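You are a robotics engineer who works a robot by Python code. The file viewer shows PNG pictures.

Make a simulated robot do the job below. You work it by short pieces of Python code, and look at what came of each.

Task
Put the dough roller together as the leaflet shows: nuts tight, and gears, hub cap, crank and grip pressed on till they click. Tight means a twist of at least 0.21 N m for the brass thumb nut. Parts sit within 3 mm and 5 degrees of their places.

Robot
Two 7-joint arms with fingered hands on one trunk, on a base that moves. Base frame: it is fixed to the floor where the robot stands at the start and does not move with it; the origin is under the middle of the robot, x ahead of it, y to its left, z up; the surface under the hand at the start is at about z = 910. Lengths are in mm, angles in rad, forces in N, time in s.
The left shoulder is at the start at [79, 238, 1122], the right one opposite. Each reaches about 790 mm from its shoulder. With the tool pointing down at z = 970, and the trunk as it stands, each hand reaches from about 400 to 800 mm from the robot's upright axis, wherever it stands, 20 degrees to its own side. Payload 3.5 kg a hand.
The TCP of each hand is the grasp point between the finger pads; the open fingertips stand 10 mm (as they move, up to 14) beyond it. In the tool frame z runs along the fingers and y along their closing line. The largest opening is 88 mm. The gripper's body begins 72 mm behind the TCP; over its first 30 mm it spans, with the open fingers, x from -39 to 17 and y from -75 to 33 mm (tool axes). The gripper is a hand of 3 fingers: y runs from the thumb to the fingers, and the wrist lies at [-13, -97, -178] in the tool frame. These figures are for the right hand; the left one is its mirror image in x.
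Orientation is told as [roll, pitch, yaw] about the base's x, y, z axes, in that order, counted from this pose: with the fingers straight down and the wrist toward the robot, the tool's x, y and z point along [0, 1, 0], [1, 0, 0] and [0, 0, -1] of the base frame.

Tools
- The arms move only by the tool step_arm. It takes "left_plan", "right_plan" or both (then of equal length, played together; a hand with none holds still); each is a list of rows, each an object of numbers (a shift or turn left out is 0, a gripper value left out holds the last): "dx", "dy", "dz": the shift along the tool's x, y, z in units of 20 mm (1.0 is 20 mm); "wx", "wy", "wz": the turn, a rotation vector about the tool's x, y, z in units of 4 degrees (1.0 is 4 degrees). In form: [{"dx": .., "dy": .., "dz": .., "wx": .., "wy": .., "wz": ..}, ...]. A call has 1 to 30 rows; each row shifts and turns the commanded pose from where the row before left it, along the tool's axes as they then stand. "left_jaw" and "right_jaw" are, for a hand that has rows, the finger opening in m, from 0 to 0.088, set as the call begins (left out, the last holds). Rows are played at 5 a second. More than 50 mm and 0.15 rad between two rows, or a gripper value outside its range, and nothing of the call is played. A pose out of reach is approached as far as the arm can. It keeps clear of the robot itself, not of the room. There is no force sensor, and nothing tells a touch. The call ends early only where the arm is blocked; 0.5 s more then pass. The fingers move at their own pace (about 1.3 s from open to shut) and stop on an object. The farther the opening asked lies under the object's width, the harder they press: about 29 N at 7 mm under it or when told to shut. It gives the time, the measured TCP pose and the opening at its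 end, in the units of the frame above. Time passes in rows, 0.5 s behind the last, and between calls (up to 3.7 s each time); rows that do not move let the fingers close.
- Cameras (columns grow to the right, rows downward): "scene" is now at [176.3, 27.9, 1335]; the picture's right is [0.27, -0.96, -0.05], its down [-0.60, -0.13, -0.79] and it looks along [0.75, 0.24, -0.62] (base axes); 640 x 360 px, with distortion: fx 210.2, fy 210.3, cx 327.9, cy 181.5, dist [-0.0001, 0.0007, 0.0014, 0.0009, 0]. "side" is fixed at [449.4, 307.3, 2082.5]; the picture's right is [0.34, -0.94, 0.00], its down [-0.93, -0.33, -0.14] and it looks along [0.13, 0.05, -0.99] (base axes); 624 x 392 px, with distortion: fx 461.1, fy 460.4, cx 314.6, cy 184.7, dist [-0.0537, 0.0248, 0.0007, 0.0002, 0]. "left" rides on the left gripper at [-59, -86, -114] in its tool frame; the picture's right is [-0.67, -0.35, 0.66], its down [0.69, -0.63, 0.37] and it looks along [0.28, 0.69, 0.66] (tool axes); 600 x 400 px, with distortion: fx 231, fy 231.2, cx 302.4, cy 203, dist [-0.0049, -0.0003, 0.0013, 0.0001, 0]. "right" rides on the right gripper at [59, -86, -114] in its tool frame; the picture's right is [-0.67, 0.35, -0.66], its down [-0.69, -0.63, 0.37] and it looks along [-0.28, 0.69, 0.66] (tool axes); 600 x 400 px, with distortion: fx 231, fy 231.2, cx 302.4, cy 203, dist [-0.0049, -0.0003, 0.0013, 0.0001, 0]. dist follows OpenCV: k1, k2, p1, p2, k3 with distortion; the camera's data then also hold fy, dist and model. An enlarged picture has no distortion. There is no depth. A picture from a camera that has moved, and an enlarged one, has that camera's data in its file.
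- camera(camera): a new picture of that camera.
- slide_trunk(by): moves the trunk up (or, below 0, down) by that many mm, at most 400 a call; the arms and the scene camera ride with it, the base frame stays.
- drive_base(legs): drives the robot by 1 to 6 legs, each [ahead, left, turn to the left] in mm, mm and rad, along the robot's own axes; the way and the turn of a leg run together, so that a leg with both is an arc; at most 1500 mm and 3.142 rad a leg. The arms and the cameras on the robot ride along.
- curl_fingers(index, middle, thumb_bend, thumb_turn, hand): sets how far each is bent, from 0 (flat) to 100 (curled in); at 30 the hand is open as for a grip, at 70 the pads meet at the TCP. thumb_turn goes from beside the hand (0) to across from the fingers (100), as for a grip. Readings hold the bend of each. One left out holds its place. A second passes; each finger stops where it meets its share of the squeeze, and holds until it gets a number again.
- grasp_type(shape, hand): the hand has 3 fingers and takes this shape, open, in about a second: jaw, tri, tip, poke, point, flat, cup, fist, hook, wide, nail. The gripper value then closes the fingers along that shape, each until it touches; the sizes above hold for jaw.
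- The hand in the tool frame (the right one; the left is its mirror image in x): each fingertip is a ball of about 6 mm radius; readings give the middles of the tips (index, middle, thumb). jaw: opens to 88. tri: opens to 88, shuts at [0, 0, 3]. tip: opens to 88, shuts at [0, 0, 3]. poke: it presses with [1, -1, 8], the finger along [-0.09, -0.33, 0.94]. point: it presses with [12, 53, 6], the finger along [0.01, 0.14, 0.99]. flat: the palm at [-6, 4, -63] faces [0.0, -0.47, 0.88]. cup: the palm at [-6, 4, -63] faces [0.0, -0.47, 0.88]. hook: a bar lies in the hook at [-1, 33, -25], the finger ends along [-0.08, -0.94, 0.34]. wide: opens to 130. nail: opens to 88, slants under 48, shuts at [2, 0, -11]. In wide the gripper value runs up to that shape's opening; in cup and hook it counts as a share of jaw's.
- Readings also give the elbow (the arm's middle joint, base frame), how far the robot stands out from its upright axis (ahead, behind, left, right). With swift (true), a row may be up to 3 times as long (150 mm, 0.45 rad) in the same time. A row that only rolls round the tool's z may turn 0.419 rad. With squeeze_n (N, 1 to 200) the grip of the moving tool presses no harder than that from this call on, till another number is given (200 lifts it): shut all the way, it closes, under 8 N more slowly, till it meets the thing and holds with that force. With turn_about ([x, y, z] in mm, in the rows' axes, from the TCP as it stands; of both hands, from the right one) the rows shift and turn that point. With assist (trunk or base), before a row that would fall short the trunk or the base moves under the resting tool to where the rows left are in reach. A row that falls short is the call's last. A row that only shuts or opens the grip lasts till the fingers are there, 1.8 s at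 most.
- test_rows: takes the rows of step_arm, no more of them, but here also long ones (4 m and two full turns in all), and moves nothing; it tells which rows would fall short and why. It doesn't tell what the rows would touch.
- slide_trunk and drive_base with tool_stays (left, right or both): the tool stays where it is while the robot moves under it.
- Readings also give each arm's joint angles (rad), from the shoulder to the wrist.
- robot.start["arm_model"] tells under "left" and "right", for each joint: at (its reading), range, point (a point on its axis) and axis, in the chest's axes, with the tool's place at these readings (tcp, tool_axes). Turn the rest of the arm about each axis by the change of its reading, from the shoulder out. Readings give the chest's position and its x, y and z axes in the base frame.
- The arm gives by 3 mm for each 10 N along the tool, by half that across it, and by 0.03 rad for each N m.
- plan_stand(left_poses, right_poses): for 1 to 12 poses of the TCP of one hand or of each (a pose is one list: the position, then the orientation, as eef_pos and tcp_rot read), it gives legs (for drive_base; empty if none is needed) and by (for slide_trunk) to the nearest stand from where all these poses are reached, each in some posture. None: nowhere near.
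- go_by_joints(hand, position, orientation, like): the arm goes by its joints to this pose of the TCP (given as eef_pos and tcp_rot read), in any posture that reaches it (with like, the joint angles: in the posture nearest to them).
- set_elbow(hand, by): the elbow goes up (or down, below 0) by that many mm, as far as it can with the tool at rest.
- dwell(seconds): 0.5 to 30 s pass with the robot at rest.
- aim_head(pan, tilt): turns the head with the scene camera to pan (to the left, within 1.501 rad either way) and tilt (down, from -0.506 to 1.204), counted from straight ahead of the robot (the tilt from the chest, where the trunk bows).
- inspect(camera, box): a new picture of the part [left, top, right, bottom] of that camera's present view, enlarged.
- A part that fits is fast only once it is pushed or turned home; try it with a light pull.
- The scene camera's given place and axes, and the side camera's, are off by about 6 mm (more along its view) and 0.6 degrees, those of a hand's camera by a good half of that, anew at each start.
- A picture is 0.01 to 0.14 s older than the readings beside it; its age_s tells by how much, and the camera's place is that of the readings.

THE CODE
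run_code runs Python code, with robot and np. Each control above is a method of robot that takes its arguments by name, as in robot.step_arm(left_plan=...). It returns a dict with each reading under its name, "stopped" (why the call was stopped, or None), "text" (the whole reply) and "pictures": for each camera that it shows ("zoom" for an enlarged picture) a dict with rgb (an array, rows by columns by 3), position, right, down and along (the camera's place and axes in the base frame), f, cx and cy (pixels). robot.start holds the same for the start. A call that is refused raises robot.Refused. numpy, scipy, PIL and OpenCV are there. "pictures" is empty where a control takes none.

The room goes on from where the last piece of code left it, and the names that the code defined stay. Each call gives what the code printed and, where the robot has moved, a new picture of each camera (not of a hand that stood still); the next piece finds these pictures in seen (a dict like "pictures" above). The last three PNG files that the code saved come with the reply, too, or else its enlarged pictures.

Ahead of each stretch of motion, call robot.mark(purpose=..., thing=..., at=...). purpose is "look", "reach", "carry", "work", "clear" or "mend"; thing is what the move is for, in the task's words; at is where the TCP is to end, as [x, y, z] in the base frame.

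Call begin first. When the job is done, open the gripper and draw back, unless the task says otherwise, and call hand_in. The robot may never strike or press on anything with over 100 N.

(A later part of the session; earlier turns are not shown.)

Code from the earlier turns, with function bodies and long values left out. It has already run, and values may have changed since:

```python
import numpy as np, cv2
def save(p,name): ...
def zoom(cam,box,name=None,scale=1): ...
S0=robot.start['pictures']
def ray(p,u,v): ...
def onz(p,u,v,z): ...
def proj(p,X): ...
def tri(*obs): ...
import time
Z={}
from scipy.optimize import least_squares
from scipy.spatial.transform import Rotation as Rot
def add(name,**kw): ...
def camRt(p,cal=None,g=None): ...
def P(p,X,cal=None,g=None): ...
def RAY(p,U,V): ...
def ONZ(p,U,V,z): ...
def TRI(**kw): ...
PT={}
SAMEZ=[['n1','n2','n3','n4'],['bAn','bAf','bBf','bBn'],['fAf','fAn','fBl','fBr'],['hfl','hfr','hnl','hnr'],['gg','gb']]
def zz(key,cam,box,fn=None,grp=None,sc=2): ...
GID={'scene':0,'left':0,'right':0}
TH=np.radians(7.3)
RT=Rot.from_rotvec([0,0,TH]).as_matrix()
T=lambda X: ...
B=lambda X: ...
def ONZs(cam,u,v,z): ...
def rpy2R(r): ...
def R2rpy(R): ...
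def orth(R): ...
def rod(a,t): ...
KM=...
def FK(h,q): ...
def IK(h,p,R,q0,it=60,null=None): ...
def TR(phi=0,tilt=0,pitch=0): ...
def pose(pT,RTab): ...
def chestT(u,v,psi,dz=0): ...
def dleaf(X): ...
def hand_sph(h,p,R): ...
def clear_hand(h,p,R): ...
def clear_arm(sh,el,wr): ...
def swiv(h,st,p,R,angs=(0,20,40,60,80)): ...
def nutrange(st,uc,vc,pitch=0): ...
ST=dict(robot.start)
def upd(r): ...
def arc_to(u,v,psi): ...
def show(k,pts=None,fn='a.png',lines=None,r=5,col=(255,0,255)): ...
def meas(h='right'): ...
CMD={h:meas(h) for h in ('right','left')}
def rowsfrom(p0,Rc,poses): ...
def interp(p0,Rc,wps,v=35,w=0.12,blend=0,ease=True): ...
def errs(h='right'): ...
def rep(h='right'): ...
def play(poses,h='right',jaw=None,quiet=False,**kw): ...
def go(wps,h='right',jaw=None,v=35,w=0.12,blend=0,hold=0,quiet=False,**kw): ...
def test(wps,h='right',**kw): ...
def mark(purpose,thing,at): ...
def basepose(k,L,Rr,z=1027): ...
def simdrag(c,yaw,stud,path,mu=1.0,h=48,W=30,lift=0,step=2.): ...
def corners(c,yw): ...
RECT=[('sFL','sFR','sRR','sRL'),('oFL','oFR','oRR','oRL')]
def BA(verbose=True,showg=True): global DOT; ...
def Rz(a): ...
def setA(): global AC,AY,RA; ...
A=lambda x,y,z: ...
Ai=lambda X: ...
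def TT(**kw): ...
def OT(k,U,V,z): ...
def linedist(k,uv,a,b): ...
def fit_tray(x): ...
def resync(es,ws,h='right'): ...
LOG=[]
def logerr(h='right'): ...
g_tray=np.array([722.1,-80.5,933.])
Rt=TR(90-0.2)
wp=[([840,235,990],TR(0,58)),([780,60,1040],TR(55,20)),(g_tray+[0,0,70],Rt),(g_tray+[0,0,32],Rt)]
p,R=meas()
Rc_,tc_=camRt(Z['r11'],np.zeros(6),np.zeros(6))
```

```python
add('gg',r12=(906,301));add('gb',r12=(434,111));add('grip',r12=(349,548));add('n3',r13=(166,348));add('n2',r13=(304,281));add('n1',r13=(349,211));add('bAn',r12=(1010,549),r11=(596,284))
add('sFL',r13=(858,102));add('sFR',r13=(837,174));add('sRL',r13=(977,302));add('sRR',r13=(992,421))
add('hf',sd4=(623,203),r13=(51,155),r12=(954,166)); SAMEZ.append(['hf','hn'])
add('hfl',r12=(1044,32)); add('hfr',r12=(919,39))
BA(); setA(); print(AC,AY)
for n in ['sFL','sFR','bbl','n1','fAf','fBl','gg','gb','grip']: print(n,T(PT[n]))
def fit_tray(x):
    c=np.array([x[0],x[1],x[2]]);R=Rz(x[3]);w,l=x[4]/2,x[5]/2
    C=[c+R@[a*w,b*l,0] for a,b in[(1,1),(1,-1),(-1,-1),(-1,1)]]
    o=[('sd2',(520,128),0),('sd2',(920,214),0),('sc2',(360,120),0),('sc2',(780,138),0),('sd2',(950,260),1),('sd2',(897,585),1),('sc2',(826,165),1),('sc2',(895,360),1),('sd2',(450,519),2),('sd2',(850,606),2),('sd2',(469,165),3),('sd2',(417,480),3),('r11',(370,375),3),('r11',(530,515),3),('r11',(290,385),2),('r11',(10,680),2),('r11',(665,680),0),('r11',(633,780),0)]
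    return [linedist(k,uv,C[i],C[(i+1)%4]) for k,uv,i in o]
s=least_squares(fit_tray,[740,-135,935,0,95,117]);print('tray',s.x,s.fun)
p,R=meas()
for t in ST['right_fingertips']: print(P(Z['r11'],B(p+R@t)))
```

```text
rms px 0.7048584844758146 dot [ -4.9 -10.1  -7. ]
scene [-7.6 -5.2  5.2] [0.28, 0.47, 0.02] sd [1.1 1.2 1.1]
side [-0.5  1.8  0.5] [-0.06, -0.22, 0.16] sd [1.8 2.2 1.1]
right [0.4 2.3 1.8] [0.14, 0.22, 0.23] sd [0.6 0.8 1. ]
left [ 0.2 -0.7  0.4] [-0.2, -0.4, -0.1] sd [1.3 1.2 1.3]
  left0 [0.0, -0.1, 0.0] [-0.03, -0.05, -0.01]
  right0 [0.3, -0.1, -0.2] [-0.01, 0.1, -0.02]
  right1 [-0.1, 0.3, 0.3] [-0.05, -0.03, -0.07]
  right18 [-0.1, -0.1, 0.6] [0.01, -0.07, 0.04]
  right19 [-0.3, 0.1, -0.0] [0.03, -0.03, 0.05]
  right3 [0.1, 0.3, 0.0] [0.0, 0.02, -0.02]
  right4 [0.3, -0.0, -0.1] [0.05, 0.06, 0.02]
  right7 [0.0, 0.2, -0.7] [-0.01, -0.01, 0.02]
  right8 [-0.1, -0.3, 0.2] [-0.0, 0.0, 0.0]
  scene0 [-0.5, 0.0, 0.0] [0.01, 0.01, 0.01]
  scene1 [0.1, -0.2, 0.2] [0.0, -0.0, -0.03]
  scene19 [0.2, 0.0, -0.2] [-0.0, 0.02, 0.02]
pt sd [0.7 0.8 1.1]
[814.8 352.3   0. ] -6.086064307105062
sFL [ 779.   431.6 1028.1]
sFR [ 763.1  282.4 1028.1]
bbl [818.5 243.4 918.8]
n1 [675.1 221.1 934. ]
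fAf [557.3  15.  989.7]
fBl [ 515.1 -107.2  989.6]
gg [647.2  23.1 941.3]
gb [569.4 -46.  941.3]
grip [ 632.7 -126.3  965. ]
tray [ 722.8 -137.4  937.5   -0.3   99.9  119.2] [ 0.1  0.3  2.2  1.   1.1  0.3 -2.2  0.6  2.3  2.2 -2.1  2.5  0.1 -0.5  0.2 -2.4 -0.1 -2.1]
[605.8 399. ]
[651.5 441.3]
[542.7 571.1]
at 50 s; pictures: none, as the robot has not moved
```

```python
ZB=928
g_tray=np.array([723.0,-79.3,934.0]); Rt=TR(90-0.3)
go([(g_tray,Rt)],v=12)
go([CMD['right']],jaw=0)
print(ST['right_fingertips'])
mark('carry','tray',A(0,58.1,ZB+14.5))
go([(g_tray+[0,0,55],Rt)],v=15); logerr()
zz('r14','right',[60,130,460,400],'a.png'); zz('sc11','scene',[395,150,485,215],'b.png')
```

```text
t=51.5 right tcp [720.9 -79.6 934.5] err [-2.1 -0.3  0.5] [-0.06, 0.06, 0.0] w 24.9 elb [ 524.  -47. 1268.] q [0.02, 2.19, -1.28, 1.26, -2.22, -1.58, -1.89] stopped None
t=53.0 right tcp [720.9 -79.6 934.5] err [-2.1 -0.3  0.5] [-0.06, 0.06, 0.0] w 0.0 elb [ 524.  -47. 1268.] q [0.02, 2.19, -1.28, 1.26, -2.22, -1.58, -1.89] stopped None
[[5.1, 3.0, 3.3], [-7.3, 4.0, 2.9], [0.8, -6.2, 2.5]]
t=54.5 right tcp [720.2 -80.2 990.4] err [-2.8 -0.9  1.4] [0.06, -0.0, 0.0] w 0.0 elb [ 511.  -36. 1292.] q [0.06, 2.29, -1.32, 1.24, -2.15, -1.73, -1.78] stopped None
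at 55 s; pictures: scene, right, side, a.png, b.png
```

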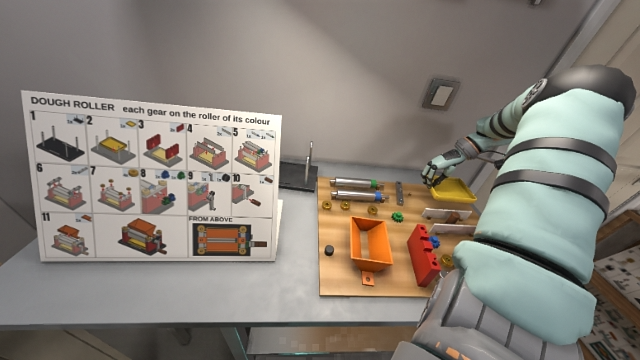

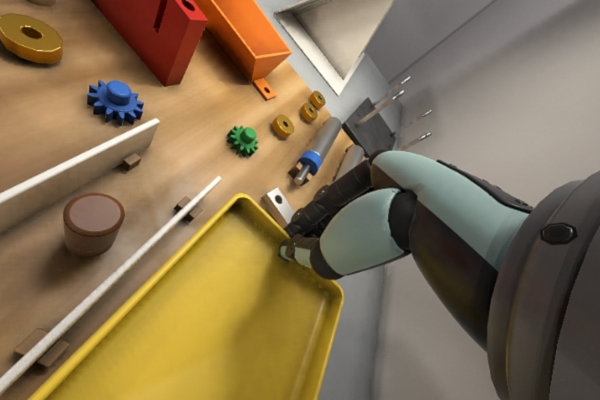

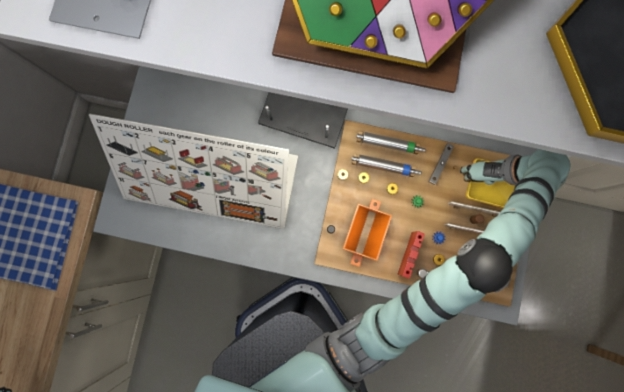

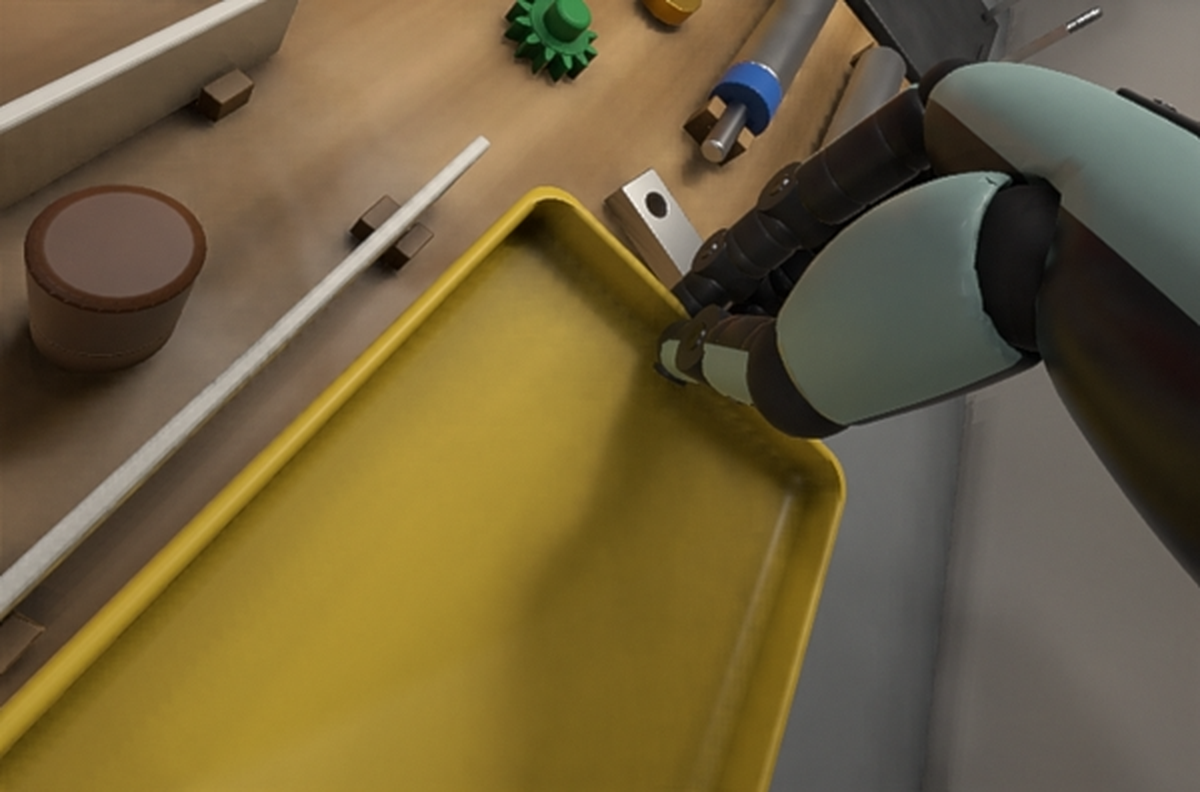

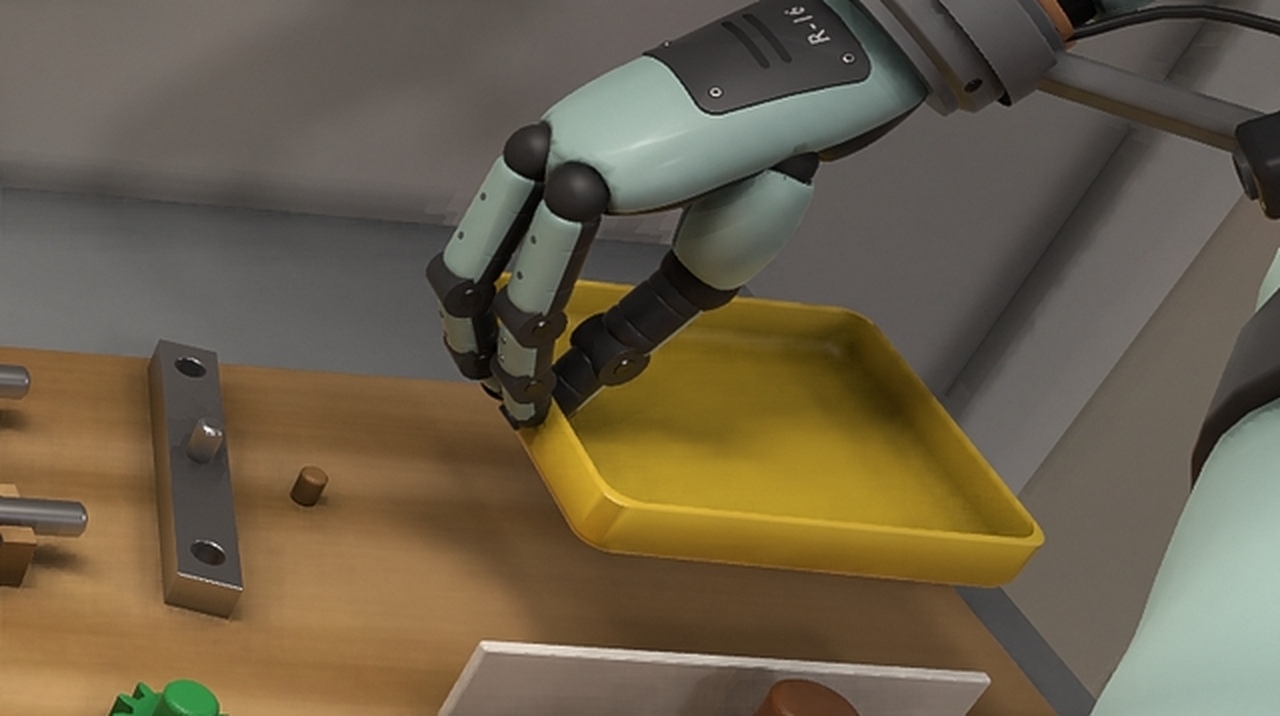

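```python
MR=orth(np.array([[-0.67,-0.686,-0.285],[0.35,-0.63,0.694],[-0.655,0.365,0.662]])); Mt=np.array([59,-86.,-114])
p0=S0['right']; MR=orth(rpy2R([0,0,0]).T@np.array([p0['right'],p0['down'],p0['along']]).T)
print(np.round(MR,4).tolist())
def tool_from_cam(p,g=False):
    "tool pose in table axes from the hand camera's reading (g: with fitted correction)"
    if isinstance(p,str): p=Z[p]
    p=dict(p); p['cam']='right'
    R,t=camRt(p,np.zeros(6),None if g else np.zeros(6)); Rt_=RT.T@R@MR.T; return T(t)-Rt_@Mt,Rt_
for k,c in [('r1',T([405,-27.6,1239])),('r4',[805.2,370.6,1024.1]),('r5',[808.3,531.2,961.8]),('r6',[806.1,519.5,963.5]),('r7',[848.2,541.5,958.6]),('r8',[845.2,534.2,958.9]),('r9',[845.7,283.9,953.5]),('r11',[722.2,-80.6,966.2]),('r14',[720.2,-80.2,990.4])]:
    print(k,tool_from_cam(k)[0],tool_from_cam(k)[0]-c,tool_from_cam(k,True)[0])
print(CMD['right'][0],np.degrees(Rot.from_matrix(tool_from_cam('r14')[1]@CMD['right'][1].T).as_rotvec()).round(2).tolist())
def rv(x): return Rot.from_rotvec(np.radians(x)).as_matrix()
def fit_tray2(x):
    c=x[:3];R=rv(x[3:]);w,l=99.9/2,119.2/2
    C=[c+R@[a*w,b*l,0] for a,b in[(1,1),(1,-1),(-1,-1),(-1,1)]]
    o=[('r14',(580,199),3),('r14',(675,292),3),('r14',(505,205),2),('r14',(10,700),2),('r14',(844,510),0),('r14',(772,785),0),('sc11',(600,279),0),('sc11',(830,307),0),('sc11',(880,332),1),('sc11',(1030,520),1),('sc11',(650,508),2),('sc11',(1000,544),2)]
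    return [linedist(k,uv,C[i],C[(i+1)%4]) for k,uv,i in o]
s=least_squares(fit_tray2,[722,-137,992,0,0,0]);print('tray',s.x,s.fun)
```

```text
[[-0.6694, -0.6863, -0.2846], [0.3515, -0.63, 0.6925], [-0.6545, 0.3635, 0.6629]]
r1 [ 398.3  -79.5 1238.6] [ 0.1 -0.6 -0.4] [ 398.5  -79.7 1239.1]
r4 [ 806.3  369.9 1023.9] [ 1.1 -0.7 -0.2] [ 806.1  370.1 1023.4]
r5 [810.  531.  962.4] [ 1.7 -0.2  0.6] [809.9 530.8 962.2]
r6 [808.  519.  963.5] [ 1.9 -0.5  0. ] [808.2 518.6 963.6]
r7 [850.6 540.8 957.2] [ 2.4 -0.7 -1.4] [850.  540.5 957.5]
r8 [846.4 534.  958.5] [ 1.2 -0.2 -0.4] [846.7 534.3 958.6]
r9 [846.5 284.4 954.4] [0.8 0.5 0.9] [846.9 285.  954.3]
r11 [722.3 -80.9 966.1] [ 0.1 -0.3 -0.1] [722.  -81.1 965.8]
r14 [722.  -78.4 990.2] [ 1.8  1.8 -0.2] [722.  -78.4 990.2]
[723.  -79.3 989. ] [0.1, 0.12, -0.03]
tray [ 720.3 -138.5  994.2    0.4   -1.    -2.2] [-1.7 -0.8 -0.2  1.5  0.7 -1.5  1.3  3.5 -2.9 -1.1 -1.7 -1.9]
at 55 s; pictures: none, as the robot has not moved
```

```python
LASTP={}
_upd=upd
def upd(r):
    _upd(r)
    for k,v in r.get('pictures',{}).items(): LASTP[k]=v
    return r
LASTP['right']=Z['r14']
def now(): return tool_from_cam(LASTP['right'])
def errs(h='right'):
    p,R=now() if h=='right' else meas(h); pc,Rc=CMD[h]; return p-pc,np.degrees(Rot.from_matrix(R@Rc.T).as_rotvec())
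def rep(h='right'):
    e,w=errs(h); print(f"t={ST['t']:.1f}",h,'cmd',CMD[h][0],'err',e,np.round(w,2).tolist(),'eeferr',meas(h)[0]-CMD[h][0],'w',ST[h+'_gripper_width'],'elb',T(ST[h+'_elbow']).round(0),'q',np.round(ST[h+'_joint angles'],2).tolist(),ST['stopped'] or '')
def sethold(c,Rp,k=None):
    global HOLD
    p,R=now() if k is None else tool_from_cam(k,True); HOLD=(R.T@(np.array(c)-p),R.T@Rp)
def tcp_for(c,Rp):
    R=Rp@HOLD[1].T; return np.array(c)-R@HOLD[0],R
def held(k=None):
    p,R=now() if k is None else tool_from_cam(k,True); return p+R@HOLD[0],R@HOLD[1]
sethold(s.x[:3],rv(s.x[3:]))
pf,Rf=tcp_for(A(0,0,ZB+17.8),RA); print(pf,R2rpy(Rf))
wp=[([780,130,1066],TR(88)),(pf+[0,-30,124],Rf),(pf+[0,0,118],Rf),(pf+[0,0,15],Rf)]
test(wp)
```

```text
[820.5 412.1 941.5] [0.  0.  1.5]
7 right hand would fall short: row 6, 7 (row 6: joint 2, 5 at its end (1 is at the shoulder); short by 57.0 mm and 0.0 rad; another posture of the arm reaches the last pose; with assist the robot looks for a place from which the rows are in reach)
right fingertips at the last pose, as now bent (base frame): [[756.0, 515.0, 955.0], [770.0, 515.0, 955.0], [761.0, 506.0, 956.0]]
hand clearance 42.97555129306454
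at 55 s; pictures: scene, side
```

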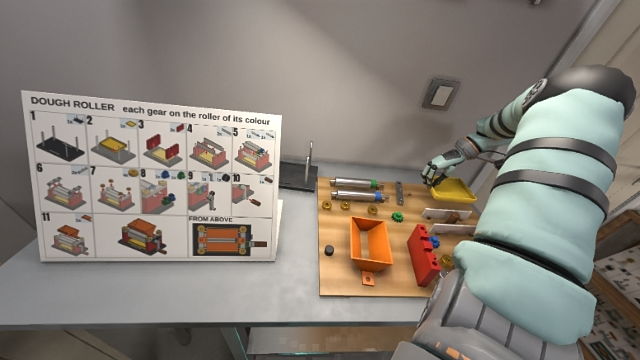

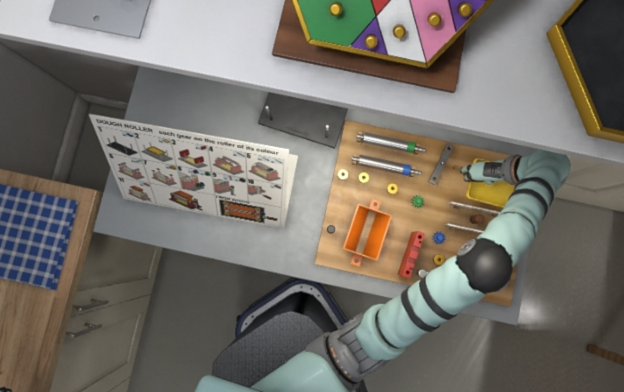

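```python
def chest_now():
    return T(ST['chest position']),RT.T@orth(np.array(ST['chest axes']).T)
def toC(p,R,st=None):
    c,Rc=st or chest_now(); return Rc.T@(np.array(p)-c),Rc.T@R
def IKe(h,p,R,q0,sw,st=None,it=40):
    "IK with elbow swivel sw (deg; 0 outward, 90 up), no limits"
    c,Rc=st or chest_now(); pc,RC=toC(p,R,st); q=np.array(q0,float); upc=Rc.T@[0,0,1.]
    def f(q):
        x,Rx,ps,ax=FK(h,q); n=ps[5]-ps[1]; n/=np.linalg.norm(n); o=np.cross(n,upc); o/=np.linalg.norm(o); up=np.cross(o,n)
        if h=='left': o=-o
        e=ps[3]-ps[1]; s_=np.arctan2(e@up,e@o)
        return np.r_[(pc-x)/200,Rot.from_matrix(RC@Rx.T).as_rotvec(),(np.radians(sw)-s_+np.pi)%(2*np.pi)-np.pi],x,ps,ax
    for _ in range(it):
        e,x,ps,ax=f(q)
        if np.linalg.norm(e)<2e-3: break
        J=np.r_[np.cross(ax,x-ps).T/200,ax.T,np.zeros((1,7))]
        for j in range(4):
            qq=q.copy();qq[j]+=1e-4;J[6,j]=-(f(qq)[0][6]-e[6])/1e-4
        dq=J.T@np.linalg.solve(J@J.T+1e-4*np.eye(7),e); dq*=min(1,0.5/np.abs(dq).max()); q+=dq
    q=(q+np.pi)%(2*np.pi)-np.pi
    return q,np.linalg.norm(f(q)[0])
def swivel_of(h,q,st=None):
    c,Rc=st or chest_now(); upc=Rc.T@[0,0,1.]; ps=FK(h,q)[2]; n=ps[5]-ps[1]; n/=np.linalg.norm(n); o=np.cross(n,upc); o/=np.linalg.norm(o); up=np.cross(o,n)
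    if h=='left': o=-o
    e=ps[3]-ps[1]; return np.degrees(np.arctan2(e@up,e@o))
def margin(h,q): r=KM[h]['rng']; return np.minimum(q-r[:,0],r[:,1]-q)
def armclear(h,q,p,R,st=None):
    c,Rc=st or chest_now(); ps=c+FK(h,q)[2]@Rc.T; return min(clear_hand(h,p,R),clear_arm(ps[1],ps[3],ps[5]))
def sols(p,R,sws=(-20,0,20,45,70),st=None,h='right',pr=True):
    out=[]
    for sg in (1,-1):
        line=[]
        for sw in sws:
            best=None
            for q5 in (-2,0,2):
                q,e=IKe(h,p,R,[0.9,1.4,-0.9,1.4,q5,1.2*sg,-1],sw,st)
                if e<5e-3 and np.sign(q[5])==sg and q[3]>0 and q[1]>0: best=q;break
            if best is None: line.append(f'{sw}: -')
            else:
                m=margin(h,best).min(); out.append((sg,sw,best,m)); line.append(f"{sw}: {np.round(best[4:],1).tolist()} m{m:.2f} c{armclear(h,best,p,R,st):.0f}")
        if pr: print('   ','+' if sg>0 else '-',' | '.join(line))
    return out
print('swivel now',swivel_of('right',ST['right_joint angles']))
for nm,p,R in [('now',CMD['right'][0],CMD['right'][1]),('trayplace',pf,Rf),('trayhigh',pf+[0,0,120],Rf),('frameA pick',np.array([514,21,975.]),TR(81.7)),('frameB pick',np.array([536,-146,975.]),TR(29.3)),('frameB pick rev',np.array([536,-146,975.]),TR(209.3)),('frameL',A(0,75,1085),TR(84)),('frameR',A(0,-75,1085),TR(84)),('frameR rev',A(0,-75,1085),TR(-96))]:
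    print(nm); sols(p,R)
```

```text
swivel now 85.87748100118746
now
    + -20: [-1.9, 2.2, 1.0] m0.53 c96 | 0: [-1.5, 1.9, 1.0] m0.21 c134 | 20: [-1.1, 1.7, 1.0] m-0.16 c138 | 45: [-0.7, 1.6, 0.8] m-0.77 c138 | 70: [-0.3, 1.7, 0.5] m0.32 c138
    - -20: [2.8, -2.2, -0.6] m0.09 c96 | 0: [2.9, -1.9, -0.9] m-0.03 c134 | 20: [3.1, -1.7, -1.1] m-0.22 c138 | 45: [-2.9, -1.6, -1.4] m-0.77 c138 | 70: [-2.4, -1.7, -1.7] m0.32 c138
trayplace
    + -20: [-1.9, 1.5, 2.0] m0.96 c43 | 0: [-1.5, 1.2, 2.1] m0.93 c43 | 20: [-1.1, 1.1, 2.0] m0.98 c43 | 45: [-0.5, 0.9, 1.8] m0.34 c43 | 70: [0.1, 0.9, 1.5] m-0.17 c43
    - -20: [2.1, -1.5, -0.3] m0.77 c43 | 0: [2.3, -1.2, -0.4] m0.53 c43 | 20: [2.6, -1.1, -0.6] m0.22 c43 | 45: [-3.1, -0.9, -0.9] m-0.27 c43 | 70: [-2.5, -0.9, -1.2] m-0.17 c43
trayhigh
    + -20: [-1.9, 1.7, 2.0] m0.89 c43 | 0: [-1.5, 1.5, 2.0] m0.90 c43 | 20: [-1.1, 1.3, 2.0] m0.81 c43 | 45: [-0.6, 1.2, 1.8] m0.20 c43 | 70: [-0.1, 1.2, 1.6] m-0.29 c43
    - -20: [2.3, -1.7, -0.1] m0.60 c43 | 0: [2.5, -1.5, -0.3] m0.36 c43 | 20: [2.8, -1.3, -0.4] m0.07 c43 | 45: [-3.0, -1.2, -0.7] m-0.18 c43 | 70: [-2.5, -1.2, -0.9] m-0.28 c43
frameA pick
    + -20: [-1.7, 1.8, 1.8] m0.16 c96 | 0: [-1.4, 1.4, 1.8] m-0.12 c156 | 20: [-1.1, 1.1, 1.6] m-0.46 c167 | 45: [-0.5, 0.8, 1.2] m-0.91 c167 | 70: [0.0, 1.0, 0.6] m-0.31 c167
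    - -20: [2.6, -1.8, -0.2] m0.16 c96 | 0: [2.6, -1.4, -0.6] m-0.12 c155 | 20: [2.7, -1.1, -0.9] m-0.46 c167 | 45: [3.1, -0.8, -1.5] m-0.91 c167 | 70: [-2.6, -0.8, -2.1] m-1.39 c167
frameB pick
    + -20: [-1.8, 1.6, 2.2] m0.08 c129 | 0: [-1.5, 1.2, 2.2] m-0.21 c159 | 20: [-1.1, 0.9, 2.1] m-0.49 c167 | 45: [-0.4, 0.6, 1.6] m-0.83 c167 | 70: [0.4, 0.7, 0.9] m-1.18 c167
    - -20: [2.3, -1.6, -0.0] m0.08 c129 | 0: [2.3, -1.2, -0.3] m-0.21 c159 | 20: [2.5, -0.9, -0.6] m-0.49 c167 | 45: [3.0, -0.6, -1.2] m-0.83 c167 | 70: [-2.4, -0.7, -1.9] m-1.18 c167
frameB pick rev
    + -20: - | 0: - | 20: [-2.4, 2.5, -1.1] m-0.38 c167 | 45: [-1.8, 1.9, -0.9] m-0.07 c167 | 70: [-1.4, 1.5, -0.9] m-0.06 c167
    - -20: - | 0: - | 20: [2.8, -2.5, -2.2] m-0.38 c167 | 45: [2.6, -1.9, -2.7] m-0.91 c167 | 70: [2.6, -1.5, -3.1] m-0.12 c167
frameL
    + -20: [-1.9, 1.7, 2.0] m0.84 c47 | 0: [-1.5, 1.5, 2.1] m0.85 c47 | 20: [-1.1, 1.3, 2.0] m0.79 c47 | 45: [-0.6, 1.2, 1.9] m0.21 c47 | 70: [-0.1, 1.2, 1.6] m-0.28 c47
    - -20: [2.2, -1.7, -0.1] m0.62 c47 | 0: [2.5, -1.5, -0.2] m0.38 c47 | 20: [2.8, -1.3, -0.4] m0.08 c47 | 45: [-3.1, -1.2, -0.6] m-0.20 c47 | 70: [-2.6, -1.2, -0.8] m-0.27 c47
frameR
    + -20: [-1.8, 1.8, 2.0] m1.02 c63 | 0: [-1.4, 1.5, 2.0] m0.90 c63 | 20: [-1.0, 1.3, 1.9] m0.38 c63 | 45: [-0.5, 1.2, 1.7] m-0.34 c63 | 70: [0.0, 1.2, 1.3] m-0.43 c63
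    - -20: [2.4, -1.8, -0.1] m0.45 c63 | 0: [2.6, -1.5, -0.3] m0.27 c63 | 20: [2.8, -1.3, -0.5] m0.03 c63 | 45: [-3.0, -1.2, -0.8] m-0.34 c63 | 70: [-2.5, -1.2, -1.1] m-0.43 c63
frameR rev
    + -20: - | 0: - | 20: - | 45: [-2.2, 2.6, -1.8] m0.26 c21 | 70: [-1.6, 2.3, -1.7] m-0.22 c21
    - -20: - | 0: - | 20: - | 45: [3.0, -2.6, -2.9] m-0.13 c21 | 70: [3.1, -2.3, 3.1] m-0.26 c21
at 55 s; pictures: none, as the robot has not moved
```

```python
def FKT(h,q,st=None):
    c,Rc=st or chest_now(); x,R,ps,_=FK(h,q); return c+Rc@x,Rc@R,c+ps@Rc.T
qn=np.array(ST['right_joint angles']); print(FKT('right',qn)[0],now()[0])
def jpath(q0,q1,extra=None):
    for t in np.linspace(0,1,9):
        x,R,ps=FKT('right',q0+(q1-q0)*t); X=(x+R@HOLD[0]) if extra is None else x
        tc=np.array([X+R@HOLD[1]@[a*50,b*60,-10] for a in(1,-1) for b in(1,-1)])
        print(f'  {t:.2f}',x.round(0),'tilt',round(np.degrees(np.arccos(-R[2,2]))),'tray umax',tc[:,0].max().round(),'zmin',tc[:,2].min().round(),'leaf',dleaf(tc).min().round(),'clr',round(armclear('right',q0+(q1-q0)*t,x,R)),'elb',ps[3].round(0))
for p,R in [(np.array([690,120,1090.]),TR(88)),(np.array([740,200,1090.]),TR(88))]:
    S=sols(p,R,sws=(0,20,45,70,90))
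    for sg,sw,q,m in S:
        if sg>0 and m>0.1: print(sw,q.round(2).tolist()); jpath(qn,q)
```

```text
[718.6 -80.8 992.1] [722.  -78.4 990.2]
    + 0: [-1.3, 1.6, 1.8] m-0.04 c157 | 20: [-0.9, 1.3, 1.7] m-0.75 c173 | 45: [-0.4, 1.3, 1.4] m0.06 c173 | 70: [-0.0, 1.3, 1.0] m-0.12 c173 | 90: [0.2, 1.5, 0.7] m-0.27 c173
    - 0: [2.8, -1.6, -0.4] m-0.04 c157 | 20: [3.0, -1.3, -0.7] m-0.75 c173 | 45: [-2.9, -1.3, -1.1] m-0.01 c173 | 70: [-2.4, -1.3, -1.4] m-0.12 c173 | 90: [-2.0, -1.5, -1.6] m-0.27 c173
    + 0: [-1.4, 1.6, 1.9] m0.74 c123 | 20: [-1.0, 1.3, 1.8] m0.47 c123 | 45: [-0.5, 1.2, 1.5] m0.22 c123 | 70: [0.0, 1.3, 1.2] m-0.04 c123 | 90: [0.3, 1.4, 0.8] m0.08 c123
    - 0: [2.7, -1.6, -0.3] m0.17 c123 | 20: [2.9, -1.3, -0.6] m-0.07 c123 | 45: [-3.0, -1.1, -1.0] m-1.80 c123 | 70: [-2.4, -1.3, -1.3] m-0.04 c123 | 90: [-2.0, -1.4, -1.6] m0.08 c123
0 [-0.42, 1.81, 0.81, 1.51, -1.37, 1.57, 1.94]
  0.00 [719. -81. 992.] tilt 0 tray umax 769.0 zmin 985.0 leaf 432.0 clr 142 elb [ 510.  -39. 1290.]
  0.12 [800.  13. 991.] tilt 17 tray umax 838.0 zmin 951.0 leaf 346.0 clr 76 elb [ 522.  -38. 1275.]
  0.25 [ 870.   89. 1018.] tilt 44 tray umax 881.0 zmin 961.0 leaf 274.0 clr 10 elb [ 532.  -39. 1260.]
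  0.38 [ 928.  131. 1053.] tilt 73 tray umax 946.0 zmin 1005.0 leaf 240.0 clr -37 elb [ 539.  -41. 1247.]
  0.50 [ 964.  139. 1072.] tilt 94 tray umax 998.0 zmin 1041.0 leaf 255.0 clr -52 elb [ 544.  -44. 1235.]
  0.62 [ 967.  138. 1063.] tilt 94 tray umax 991.0 zmin 1060.0 leaf 333.0 clr -36 elb [ 545.  -49. 1223.]
  0.75 [ 925.  149. 1044.] tilt 72 tray umax 969.0 zmin 1012.0 leaf 335.0 clr -1 elb [ 545.  -56. 1213.]
  0.88 [ 844.  177. 1046.] tilt 37 tray umax 910.0 zmin 1014.0 leaf 277.0 clr 73 elb [ 542.  -65. 1204.]
  1.00 [ 740.  200. 1090.] tilt 0 tray umax 791.0 zmin 1083.0 leaf 156.0 clr 123 elb [ 536.  -76. 1196.]
20 [0.78, 2.1, -0.66, 1.58, -0.96, 1.35, 1.82]
  0.00 [719. -81. 992.] tilt 0 tray umax 769.0 zmin 985.0 leaf 432.0 clr 142 elb [ 510.  -39. 1290.]
  0.12 [ 797.  -13. 1013.] tilt 18 tray umax 835.0 zmin 970.0 leaf 361.0 clr 82 elb [ 509.  -45. 1286.]
  0.25 [ 869.   33. 1059.] tilt 45 tray umax 880.0 zmin 994.0 leaf 306.0 clr 17 elb [ 509.  -50. 1281.]
  0.38 [ 927.   46. 1106.] tilt 75 tray umax 943.0 zmin 1056.0 leaf 290.0 clr -31 elb [ 509.  -54. 1277.]
  0.50 [ 962.   38. 1126.] tilt 97 tray umax 989.0 zmin 1093.0 leaf 310.0 clr -46 elb [ 510.  -57. 1272.]
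  0.62 [ 964.   38. 1109.] tilt 97 tray umax 982.0 zmin 1108.0 leaf 390.0 clr -31 elb [ 511.  -60. 1268.]
  0.75 [ 926.   70. 1075.] tilt 74 tray umax 961.0 zmin 1044.0 leaf 375.0 clr 0 elb [ 513.  -62. 1264.]
  0.88 [ 848.  133. 1060.] tilt 39 tray umax 906.0 zmin 1027.0 leaf 304.0 clr 71 elb [ 514.  -63. 1261.]
  1.00 [ 740.  200. 1090.] tilt 0 tray umax 791.0 zmin 1083.0 leaf 156.0 clr 123 elb [ 516.  -64. 1257.]
45 [0.24, 2.35, -0.45, 1.55, -0.46, 1.22, 1.54]
  0.00 [719. -81. 992.] tilt 0 tray umax 769.0 zmin 985.0 leaf 432.0 clr 142 elb [ 510.  -39. 1290.]
  0.12 [ 802.  -15. 1025.] tilt 17 tray umax 841.0 zmin 983.0 leaf 363.0 clr 80 elb [ 509.  -37. 1292.]
  0.25 [ 876.   26. 1079.] tilt 43 tray umax 888.0 zmin 1010.0 leaf 312.0 clr 13 elb [ 509.  -34. 1295.]
  0.38 [ 931.   33. 1131.] tilt 71 tray umax 945.0 zmin 1082.0 leaf 296.0 clr -33 elb [ 507.  -32. 1299.]
  0.50 [ 962.   18. 1153.] tilt 94 tray umax 987.0 zmin 1115.0 leaf 320.0 clr -46 elb [ 506.  -29. 1302.]
  0.62 [ 961.   12. 1133.] tilt 97 tray umax 977.0 zmin 1129.0 leaf 396.0 clr -28 elb [ 504.  -27. 1306.]
  0.75 [ 922.   42. 1091.] tilt 75 tray umax 956.0 zmin 1066.0 leaf 387.0 clr 5 elb [ 501.  -25. 1310.]
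  0.88 [ 845.  113. 1065.] tilt 40 tray umax 903.0 zmin 1034.0 leaf 317.0 clr 75 elb [ 499.  -23. 1314.]
  1.00 [ 740.  200. 1090.] tilt 0 tray umax 791.0 zmin 1083.0 leaf 156.0 clr 123 elb [ 495.  -22. 1318.]
at 55 s; pictures: none, as the robot has not moved
```

```python
def track(h,q,poses,st=None,k=0.0,wlim=True,sub=3,p0=None):
    m=KM[h];q=np.array(q,float);mid=m['rng'].mean(1);half=(m['rng'][:,1]-m['rng'][:,0])/2;Q=[];E=[]
    for p,R in poses:
        pc,RC=toC(p,R,st)
        for _ in range(sub+2):
            x,Rx,ps,ax=FK(h,q); e=np.r_[(pc-x)/200,Rot.from_matrix(RC@Rx.T).as_rotvec()]
            J=np.r_[np.cross(ax,x-ps).T/200,ax.T]; W=np.ones(7)
            for it in range(3):
                Jw=J*W; dq=W*(J.T@np.linalg.solve(Jw@J.T+1e-3*np.eye(6),e))
                if k:
                    n=np.linalg.svd(J)[2][-1]; g=-((q-mid)/half)**3/half; dq=dq+k*n*(n@g)
                hit=((q+dq<m['rng'][:,0]+.02)&(dq<0))|((q+dq>m['rng'][:,1]-.02)&(dq>0))
                if not (hit&(W>0.01)).any(): break
                W[hit]=1e-4
            dq*=min(1,0.25/(np.abs(dq).max()+1e-9)); q=np.clip(q+dq,m['rng'][:,0],m['rng'][:,1])
        x,Rx,_,_=FK(h,q); Q.append(q.copy());E.append(np.linalg.norm(np.r_[(pc-x)/200,Rot.from_matrix(RC@Rx.T).as_rotvec()]))
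    return np.array(Q),np.array(E)
cases=[([2.534,0.96,-1.398,1.847,-1.965,1.939,-2.33],(np.array([399,503.9,1240.2]),TR(45.6)),[([560,280,1200],TR(25,20)),([790,290,1080],TR(0,55)),([805,370,1025],TR(0,60))],[1.64,1.8,-1.76,1.88,-2.88,0.31,-0.45]),
([1.64,1.8,-1.76,1.88,-2.88,0.31,-0.45],(np.array([805,370,1025.]),TR(0,60)),[([805,470,975],TR(0,60)),([805,533,965],TR(0,60))],[1.22,1.23,-1.16,1.54,-2.87,0.62,-0.83]),
([0.88,1.36,-0.85,1.76,-2.71,0.49,-1.05],(np.array([759,482,953.]),TR(10,60)),[([773,343,953],TR(5,60))],[0.12,1.55,-0.18,1.91,-2.57,0.34,-1.11]),
([0.18,1.7,-0.38,1.65,-2.23,0.04,-1.15],(np.array([847,284,955.]),TR(0,60)),[([840,235,990],TR(0,58)),([780,60,1040],TR(55,20)),([722,-80,1003],Rt),([722,-80,965],Rt)],[0.04,2.24,-1.31,1.25,-2.18,-1.67,-1.82])]
for q0,s0,w_,q1 in cases:
    print('obs',q1)
    for k in (0,0.05,0.2,0.6):
        Q,E=track('right',q0,interp(*s0,w_,v=15,w=0.05,blend=30),k=k); print('  ',k,Q[-1].round(2).tolist(),E.max().round(3))
```

```text
obs [1.64, 1.8, -1.76, 1.88, -2.88, 0.31, -0.45]
   0 [1.47, 1.79, -1.58, 1.88, -2.84, 0.33, -0.51] 0.0
   0.05 [1.41, 1.79, -1.51, 1.88, -2.82, 0.33, -0.54] 0.0
   0.2 [0.95, 1.77, -0.99, 1.87, -2.64, 0.37, -0.77] 0.0
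   0.6 [0.59, 1.69, -0.55, 1.85, -2.49, 0.45, -1.04] 0.0
obs [1.22, 1.23, -1.16, 1.54, -2.87, 0.62, -0.83]
   0 [1.19, 1.21, -1.12, 1.52, -2.86, 0.63, -0.87] 0.0
   0.05 [1.11, 1.18, -1.0, 1.52, -2.84, 0.66, -0.98] 0.0
   0.2 [1.04, 1.14, -0.87, 1.52, -2.82, 0.7, -1.1] 0.0
   0.6 [0.97, 1.08, -0.73, 1.52, -2.82, 0.75, -1.24] 0.0
obs [0.12, 1.55, -0.18, 1.91, -2.57, 0.34, -1.11]
   0 [0.22, 1.63, -0.36, 1.89, -2.83, 0.27, -0.75] 0.0
   0.05 [0.17, 1.59, -0.28, 1.89, -2.71, 0.3, -0.92] 0.0
   0.2 [0.11, 1.45, -0.11, 1.88, -2.45, 0.4, -1.35] 0.0
   0.6 [0.09, 1.35, -0.02, 1.88, -2.38, 0.49, -1.55] 0.0
obs [0.04, 2.24, -1.31, 1.25, -2.18, -1.67, -1.82]
   0 [-1.15, 1.66, 0.73, 0.9, -2.86, -1.91, -1.23] 0.165
   0.05 [-0.81, 1.68, 0.48, 0.76, -2.86, -2.08, -1.11] 0.21
   0.2 [-0.01, 2.24, -1.27, 1.24, -2.16, -1.67, -1.83] 0.0
   0.6 [-0.05, 2.24, -1.25, 1.24, -2.13, -1.67, -1.84] 0.0
at 55 s; pictures: none, as the robot has not moved
```

```python
rng=np.random.default_rng(0)
def tray_ok(poses):
    m=999
    for p,R in poses:
        X=p+R@HOLD[0]; tc=np.array([X+R@HOLD[1]@[a*50,b*60,z] for a in(1,0,-1) for b in(1,0,-1) for z in (0,-18)])
        zlim=np.where(tc[:,1]>250,1030,np.where(tc[:,0]<640,990,955))
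        m=min(m,(923-tc[:,0]).min(),dleaf(tc).min(),(tc[:,2]-zlim).min()+10,clear_hand('right',p,R))
    return m
endp=(pf+[0,0,118],Rf); res_=[]; t0=time.time(); n=0
while time.time()-t0<100:
    w1=(np.array([rng.uniform(620,780),rng.uniform(-20,230),rng.uniform(1040,1130)]),(rng.uniform(-10,70),rng.uniform(-10,60),rng.uniform(-50,10)))
    wps=[(w1[0],TR(*w1[1])),(pf+[-15,-70,135],TR(75)),endp]
    poses=interp(*CMD['right'],wps,v=35,w=0.12,blend=30)
    if tray_ok(poses)<22: continue
    n+=1; ok=True
    for k in (0.1,0.3):
        Q,E=track('right',qn,poses,k=k,sub=2)
        if E.max()>0.02 or Q[-1][1]>1.86 or Q[-1][5]<0: ok=False;break
    if ok: res_.append((len(poses),np.abs(np.diff(Q,axis=0)).max(),w1,Q[-1]))
print(n,len(res_))
for r_ in sorted(res_,key=lambda r:r[0])[:12]: print(r_[0],round(r_[1],2),r_[2][0].round(0),np.round(r_[2][1]),r_[3].round(2).tolist())
```

```text
424 0
at 55 s; pictures: none, as the robot has not moved
```

```python
def tr(wps,q=None,start=None,st=None,k=0.1,every=3,v=35,w=0.12,blend=30):
    poses=interp(*(start or CMD['right']),wps,v=v,w=w,blend=blend); Q,E=track('right',np.array(ST['right_joint angles']) if q is None else q,poses,st=st,k=k)
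    for i in list(range(0,len(Q)-1,every))+[len(Q)-1] if every else [len(Q)-1]:
        ps=FKT('right',Q[i],st)[2]; print('  ',i,poses[i][0].round(0),Q[i].round(2).tolist(),'e',E[i].round(2),'sw',round(swivel_of('right',Q[i],st)),'elb',ps[3].round(0),'clr',round(armclear('right',Q[i],*poses[i],st)))
    print('   maxerr',E.max().round(3),'maxstep',np.abs(np.diff(Q,axis=0)).max().round(2) if len(Q)>1 else 0,'minclr',round(min(armclear('right',q_,*p_,st) for q_,p_ in zip(Q,poses))))
    return Q[-1]
print('direct');tr([([780,130,1066],TR(88)),endp,(pf,Rf)])
print('reverse');tr([([760,60,1060],TR(55,20)),([780,235,1050],TR(0,58)),(pf+[-15,-70,135],TR(75)),endp])
for u,v,psi in [(125,230,60),(150,230,72),(125,300,60)]:
    st=chestT(u,v,psi); c0,R0_=chest_now(); pc,RC=toC(*CMD['right']); s0=(st[0]+st[1]@pc,st[1]@RC); print(u,v,psi,s0[0])
    tr([(pf+[-15,-90,135],TR(88)),endp,(pf,Rf)],start=s0,st=st,every=0)
```

```text
direct
   0 [727. -64. 995.] [0.04, 2.3, -1.25, 1.26, -2.18, -1.69, -1.74] e 0.0 sw 84 elb [ 511.  -35. 1292.] clr 134
   3 [ 752.   27. 1028.] [-0.02, 2.41, -0.97, 1.35, -2.28, -1.54, -1.58] e 0.0 sw 77 elb [ 506.   -7. 1317.] clr 110
   6 [ 776.  118. 1060.] [-0.12, 2.45, -0.64, 1.32, -2.39, -1.44, -1.35] e 0.0 sw 71 elb [ 512.   18. 1323.] clr 87
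   9 [ 792.  216. 1064.] [-0.37, 2.5, -0.25, 1.24, -2.47, -1.31, -1.18] e 0.0 sw 69 elb [ 531.   57. 1316.] clr 71
   12 [ 807.  315. 1062.] [-0.71, 2.55, 0.25, 1.03, -2.65, -1.26, -0.93] e 0.0 sw 62 elb [ 557.  101. 1285.] clr 57
   15 [ 819.  404. 1051.] [-0.9, 2.57, 0.54, 0.97, -2.75, -1.09, -0.91] e 0.18 sw 54 elb [ 570.  118. 1261.] clr 44
   18 [821. 412. 958.] [-0.95, 2.57, 0.47, 1.19, -2.67, -0.74, -1.23] e 0.24 sw 60 elb [ 575.  117. 1251.] clr 43
   19 [821. 412. 941.] [-0.99, 2.57, 0.48, 1.2, -2.64, -0.7, -1.29] e 0.25 sw 60 elb [ 577.  118. 1246.] clr 43
   maxerr 0.252 maxstep 0.27 minclr 43
reverse
   0 [726. -67. 995.] [0.04, 2.29, -1.27, 1.24, -2.16, -1.71, -1.69] e 0.0 sw 85 elb [ 512.  -36. 1290.] clr 134
   3 [ 745.    4. 1032.] [-0.01, 2.38, -1.08, 1.31, -2.14, -1.6, -1.26] e 0.0 sw 81 elb [ 507.  -14. 1311.] clr 118
   6 [ 761.   72. 1059.] [-0.04, 2.45, -0.95, 1.38, -2.13, -1.44, -0.91] e 0.0 sw 78 elb [ 502.    4. 1326.] clr 99
   9 [ 768.  127. 1056.] [0.05, 2.46, -0.93, 1.57, -2.04, -1.16, -0.84] e 0.0 sw 74 elb [ 493.   -1. 1331.] clr 94
   12 [ 774.  181. 1053.] [0.17, 2.45, -0.9, 1.79, -1.9, -0.79, -0.89] e 0.0 sw 67 elb [ 485.  -14. 1331.] clr 95
   15 [ 780.  233. 1051.] [0.44, 2.32, -0.9, 1.99, -1.46, -0.34, -1.36] e 0.0 sw 51 elb [ 488.  -49. 1304.] clr 102
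   18 [ 786.  259. 1056.] [0.16, 2.33, -0.6, 1.81, -2.05, -0.41, -0.96] e 0.0 sw 54 elb [ 505.  -22. 1309.] clr 86
   21 [ 791.  283. 1062.] [-0.15, 2.42, -0.33, 1.62, -2.28, -0.6, -0.83] e 0.0 sw 60 elb [ 518.   21. 1318.] clr 76
   24 [ 797.  307. 1068.] [-0.36, 2.51, -0.14, 1.42, -2.43, -0.79, -0.8] e 0.0 sw 65 elb [ 528.   64. 1320.] clr 72
   27 [ 803.  331. 1074.] [-0.54, 2.53, 0.16, 1.22, -2.77, -0.95, -0.7] e 0.0 sw 60 elb [ 543.   86. 1305.] clr 75
   30 [ 817.  396. 1064.] [-0.9, 2.57, 0.57, 0.92, -2.78, -1.15, -0.82] e 0.14 sw 53 elb [ 570.  119. 1261.] clr 52
   31 [ 821.  412. 1059.] [-0.89, 2.57, 0.56, 0.96, -2.76, -1.09, -0.89] e 0.2 sw 53 elb [ 569.  118. 1262.] clr 43
   maxerr 0.198 maxstep 0.26 minclr 43
125 230 60 [810.2  81.5 988.4]
   14 [821. 412. 941.] [-0.75, 2.45, 0.03, 1.31, -2.53, -0.81, -1.27] e 0.0 sw 70 elb [ 620.  186. 1268.] clr 43
   maxerr 0.0 maxstep 0.16 minclr 29
150 230 72 [851.1 227.2 988.4]
   11 [821. 412. 941.] [0.11, 2.27, -0.82, 1.64, -2.73, -0.67, -1.31] e 0.0 sw 62 elb [ 644.  177. 1289.] clr 43
   maxerr 0.0 maxstep 0.48 minclr -23
125 300 60 [810.2 151.5 988.4]
   12 [821. 412. 941.] [-0.48, 2.33, -0.25, 1.44, -2.58, -0.83, -1.36] e 0.0 sw 67 elb [ 617.  205. 1277.] clr 43
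   maxerr 0.0 maxstep 0.21 minclr 29
at 55 s; pictures: none, as the robot has not moved
```

```python
def drive(u,v,psi,legs=None):
    c0,R0_=chest_now(); rel={h:toC(*CMD[h]) for h in CMD}; e0=errs()
    r=upd(robot.drive_base(legs=legs or [arc_to(u,v,psi)])); GID['right']+=1; GID['scene']+=1; GID['left']+=1
    if 'right' not in r['pictures']: upd(robot.camera(camera='right'))
    p,R=now(); CMD['right']=(p-e0[0],rv(-e0[1])@R); CMD['left']=meas('left')
    print('robot',T(list(ST['robot x, y, heading'][:2])+[0])[:2],round(np.degrees(ST['robot x, y, heading'][2]-TH),1),'stopped',ST['stopped']); rep()
    return r
mark('carry','tray',pf)
r=drive(122,270,60)
wp=[(pf+[-8,-170,125],TR(92)),(pf+[0,-20,120],Rf),(pf+[0,0,110],Rf),(pf+[0,0,15],Rf)]
test(wp+[(pf,Rf)]); tr(wp); print(tray_ok(interp(*CMD['right'],wp[:3],blend=25)))
```

```text
robot [ 99.  235.3] 46.2 stopped None
t=57.0 right cmd [727.8 -71.6 989.5] err [-1.   0.9  1.2] [0.1, 0.12, -0.03] eeferr [-3.5 -0.3 -0.6] w 0.0 elb [ 519.  -32. 1289.] q [0.06, 2.29, -1.32, 1.24, -2.15, -1.73, -1.78] 
7 right hand would fall short: row 6, 7 (row 6: joint 2, 5 at its end (1 is at the shoulder); short by 54.0 mm and 0.017 rad; another posture of the arm reaches the last pose; with assist the robot looks for a place from which the rows are in reach)
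right fingertips at the last pose, as now bent (base frame): [[753.0, 516.0, 938.0], [767.0, 516.0, 937.0], [758.0, 507.0, 939.0]]
hand clearance 42.97555129306454
   0 [732. -56. 993.] [0.04, 2.3, -1.25, 1.27, -2.18, -1.68, -1.75] e 0.0 sw 84 elb [ 516.  -30. 1293.] clr 127
   3 [ 757.   38. 1016.] [-0.03, 2.39, -0.94, 1.36, -2.31, -1.51, -1.6] e 0.0 sw 76 elb [ 515.   -5. 1311.] clr 101
   6 [ 783.  132. 1040.] [-0.18, 2.4, -0.55, 1.31, -2.44, -1.41, -1.38] e 0.0 sw 69 elb [ 527.   19. 1311.] clr 75
   9 [ 808.  227. 1062.] [-0.51, 2.47, -0.11, 1.11, -2.46, -1.41, -1.16] e 0.0 sw 67 elb [ 550.   67. 1298.] clr 49
   12 [ 817.  326. 1064.] [-0.81, 2.55, 0.36, 0.92, -2.67, -1.33, -0.9] e 0.0 sw 60 elb [ 569.  112. 1272.] clr 43
   15 [ 821.  409. 1038.] [-0.91, 2.57, 0.53, 0.99, -2.74, -1.05, -0.93] e 0.17 sw 55 elb [ 575.  123. 1259.] clr 43
   18 [821. 412. 956.] [-0.96, 2.57, 0.46, 1.18, -2.66, -0.76, -1.22] e 0.22 sw 60 elb [ 579.  122. 1249.] clr 43
   maxerr 0.218 maxstep 0.22 minclr 43
17.799999999999955
at 57 s; pictures: scene, right, left, side
```

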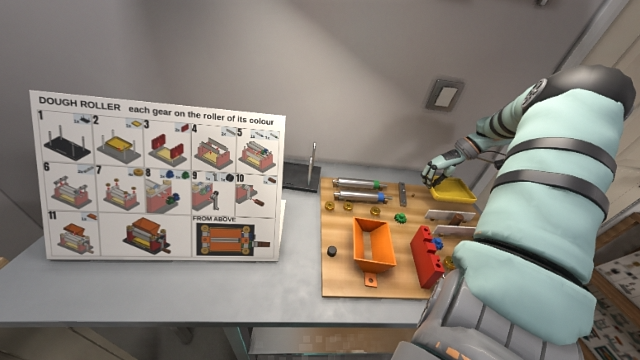

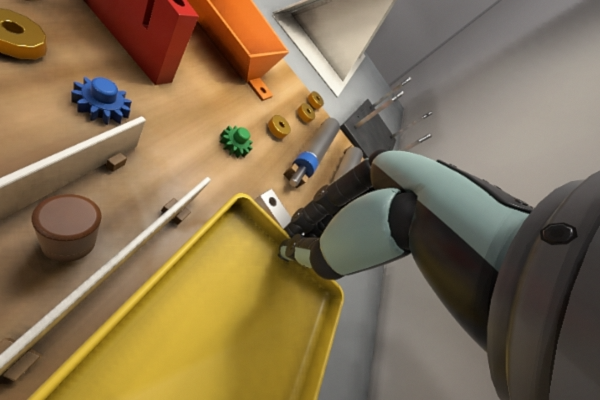

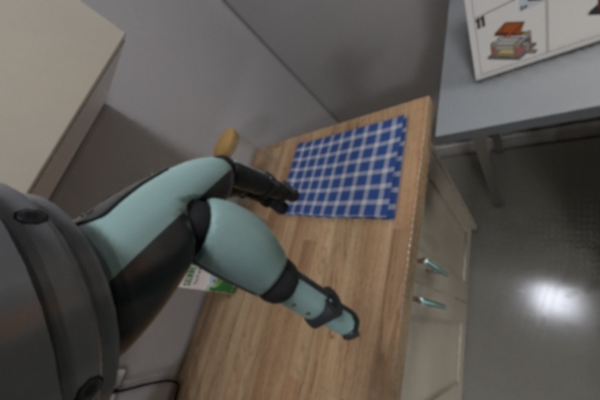

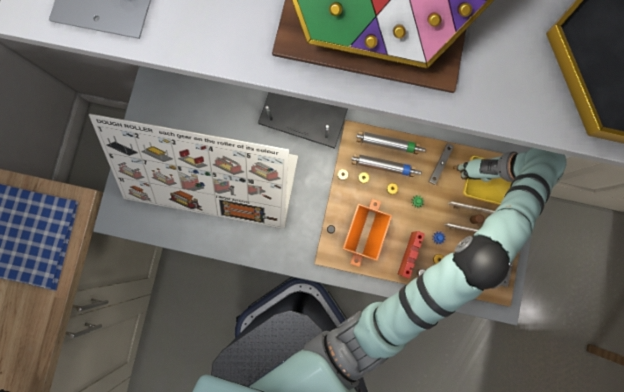

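```python
print(r['text'])
zz('sd20','side',[200,240,420,392],'a.png')
```

```text
t: 57.0
left_eef_pos: [21.3, 804.6, 1197.1]
left_tcp_rot: [-0.001, 0.002, 0.934]
left_gripper_width: 87.7
left_shape: jaw
left_bend: [30.0, 30.0, 30.0, 97.0]
left_fingertips: [[-4.5, 49.4, 2.3], [9.3, 49.3, 2.6], [0.6, -50.8, 1.4]]
left_joint angles: [1.025, 1.859, -0.136, 1.937, 2.363, -1.874, 1.19]
left_elbow: [-277.3, 651.3, 1225.3]
right_eef_pos: [727.5, 20.7, 988.9]
right_tcp_rot: [0.003, 0.002, 1.705]
right_gripper_width: 0.0
right_shape: wide
right_bend: [71.0, 71.0, 69.0, 100.0]
right_fingertips: [[5.1, 3.0, 3.3], [-8.4, 3.2, 2.7], [0.8, -6.2, 2.5]]
right_joint angles: [0.056, 2.288, -1.321, 1.244, -2.149, -1.726, -1.777]
right_elbow: [519.3, 33.8, 1288.6]
trunk travel left (down, up): [-200.0, 255.0]
robot x, y, heading: [68.3, 246.0, 0.933]
stands out: [485.0, 265.0, 589.0, 799.0]
chest position: [82.9, 264.3, 1121.2]
chest axes: [[0.5854, 0.7921, -0.173], [-0.8041, 0.5944, 0.0007], [0.1034, 0.1387, 0.9849]]
head pan, tilt: [-0.848, 0.55]
stopped in leg 1: the robot was blocked (the scanner: something stands in the base's way); the commanded pose is now the measured one
at 57 s; pictures: a.png
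```

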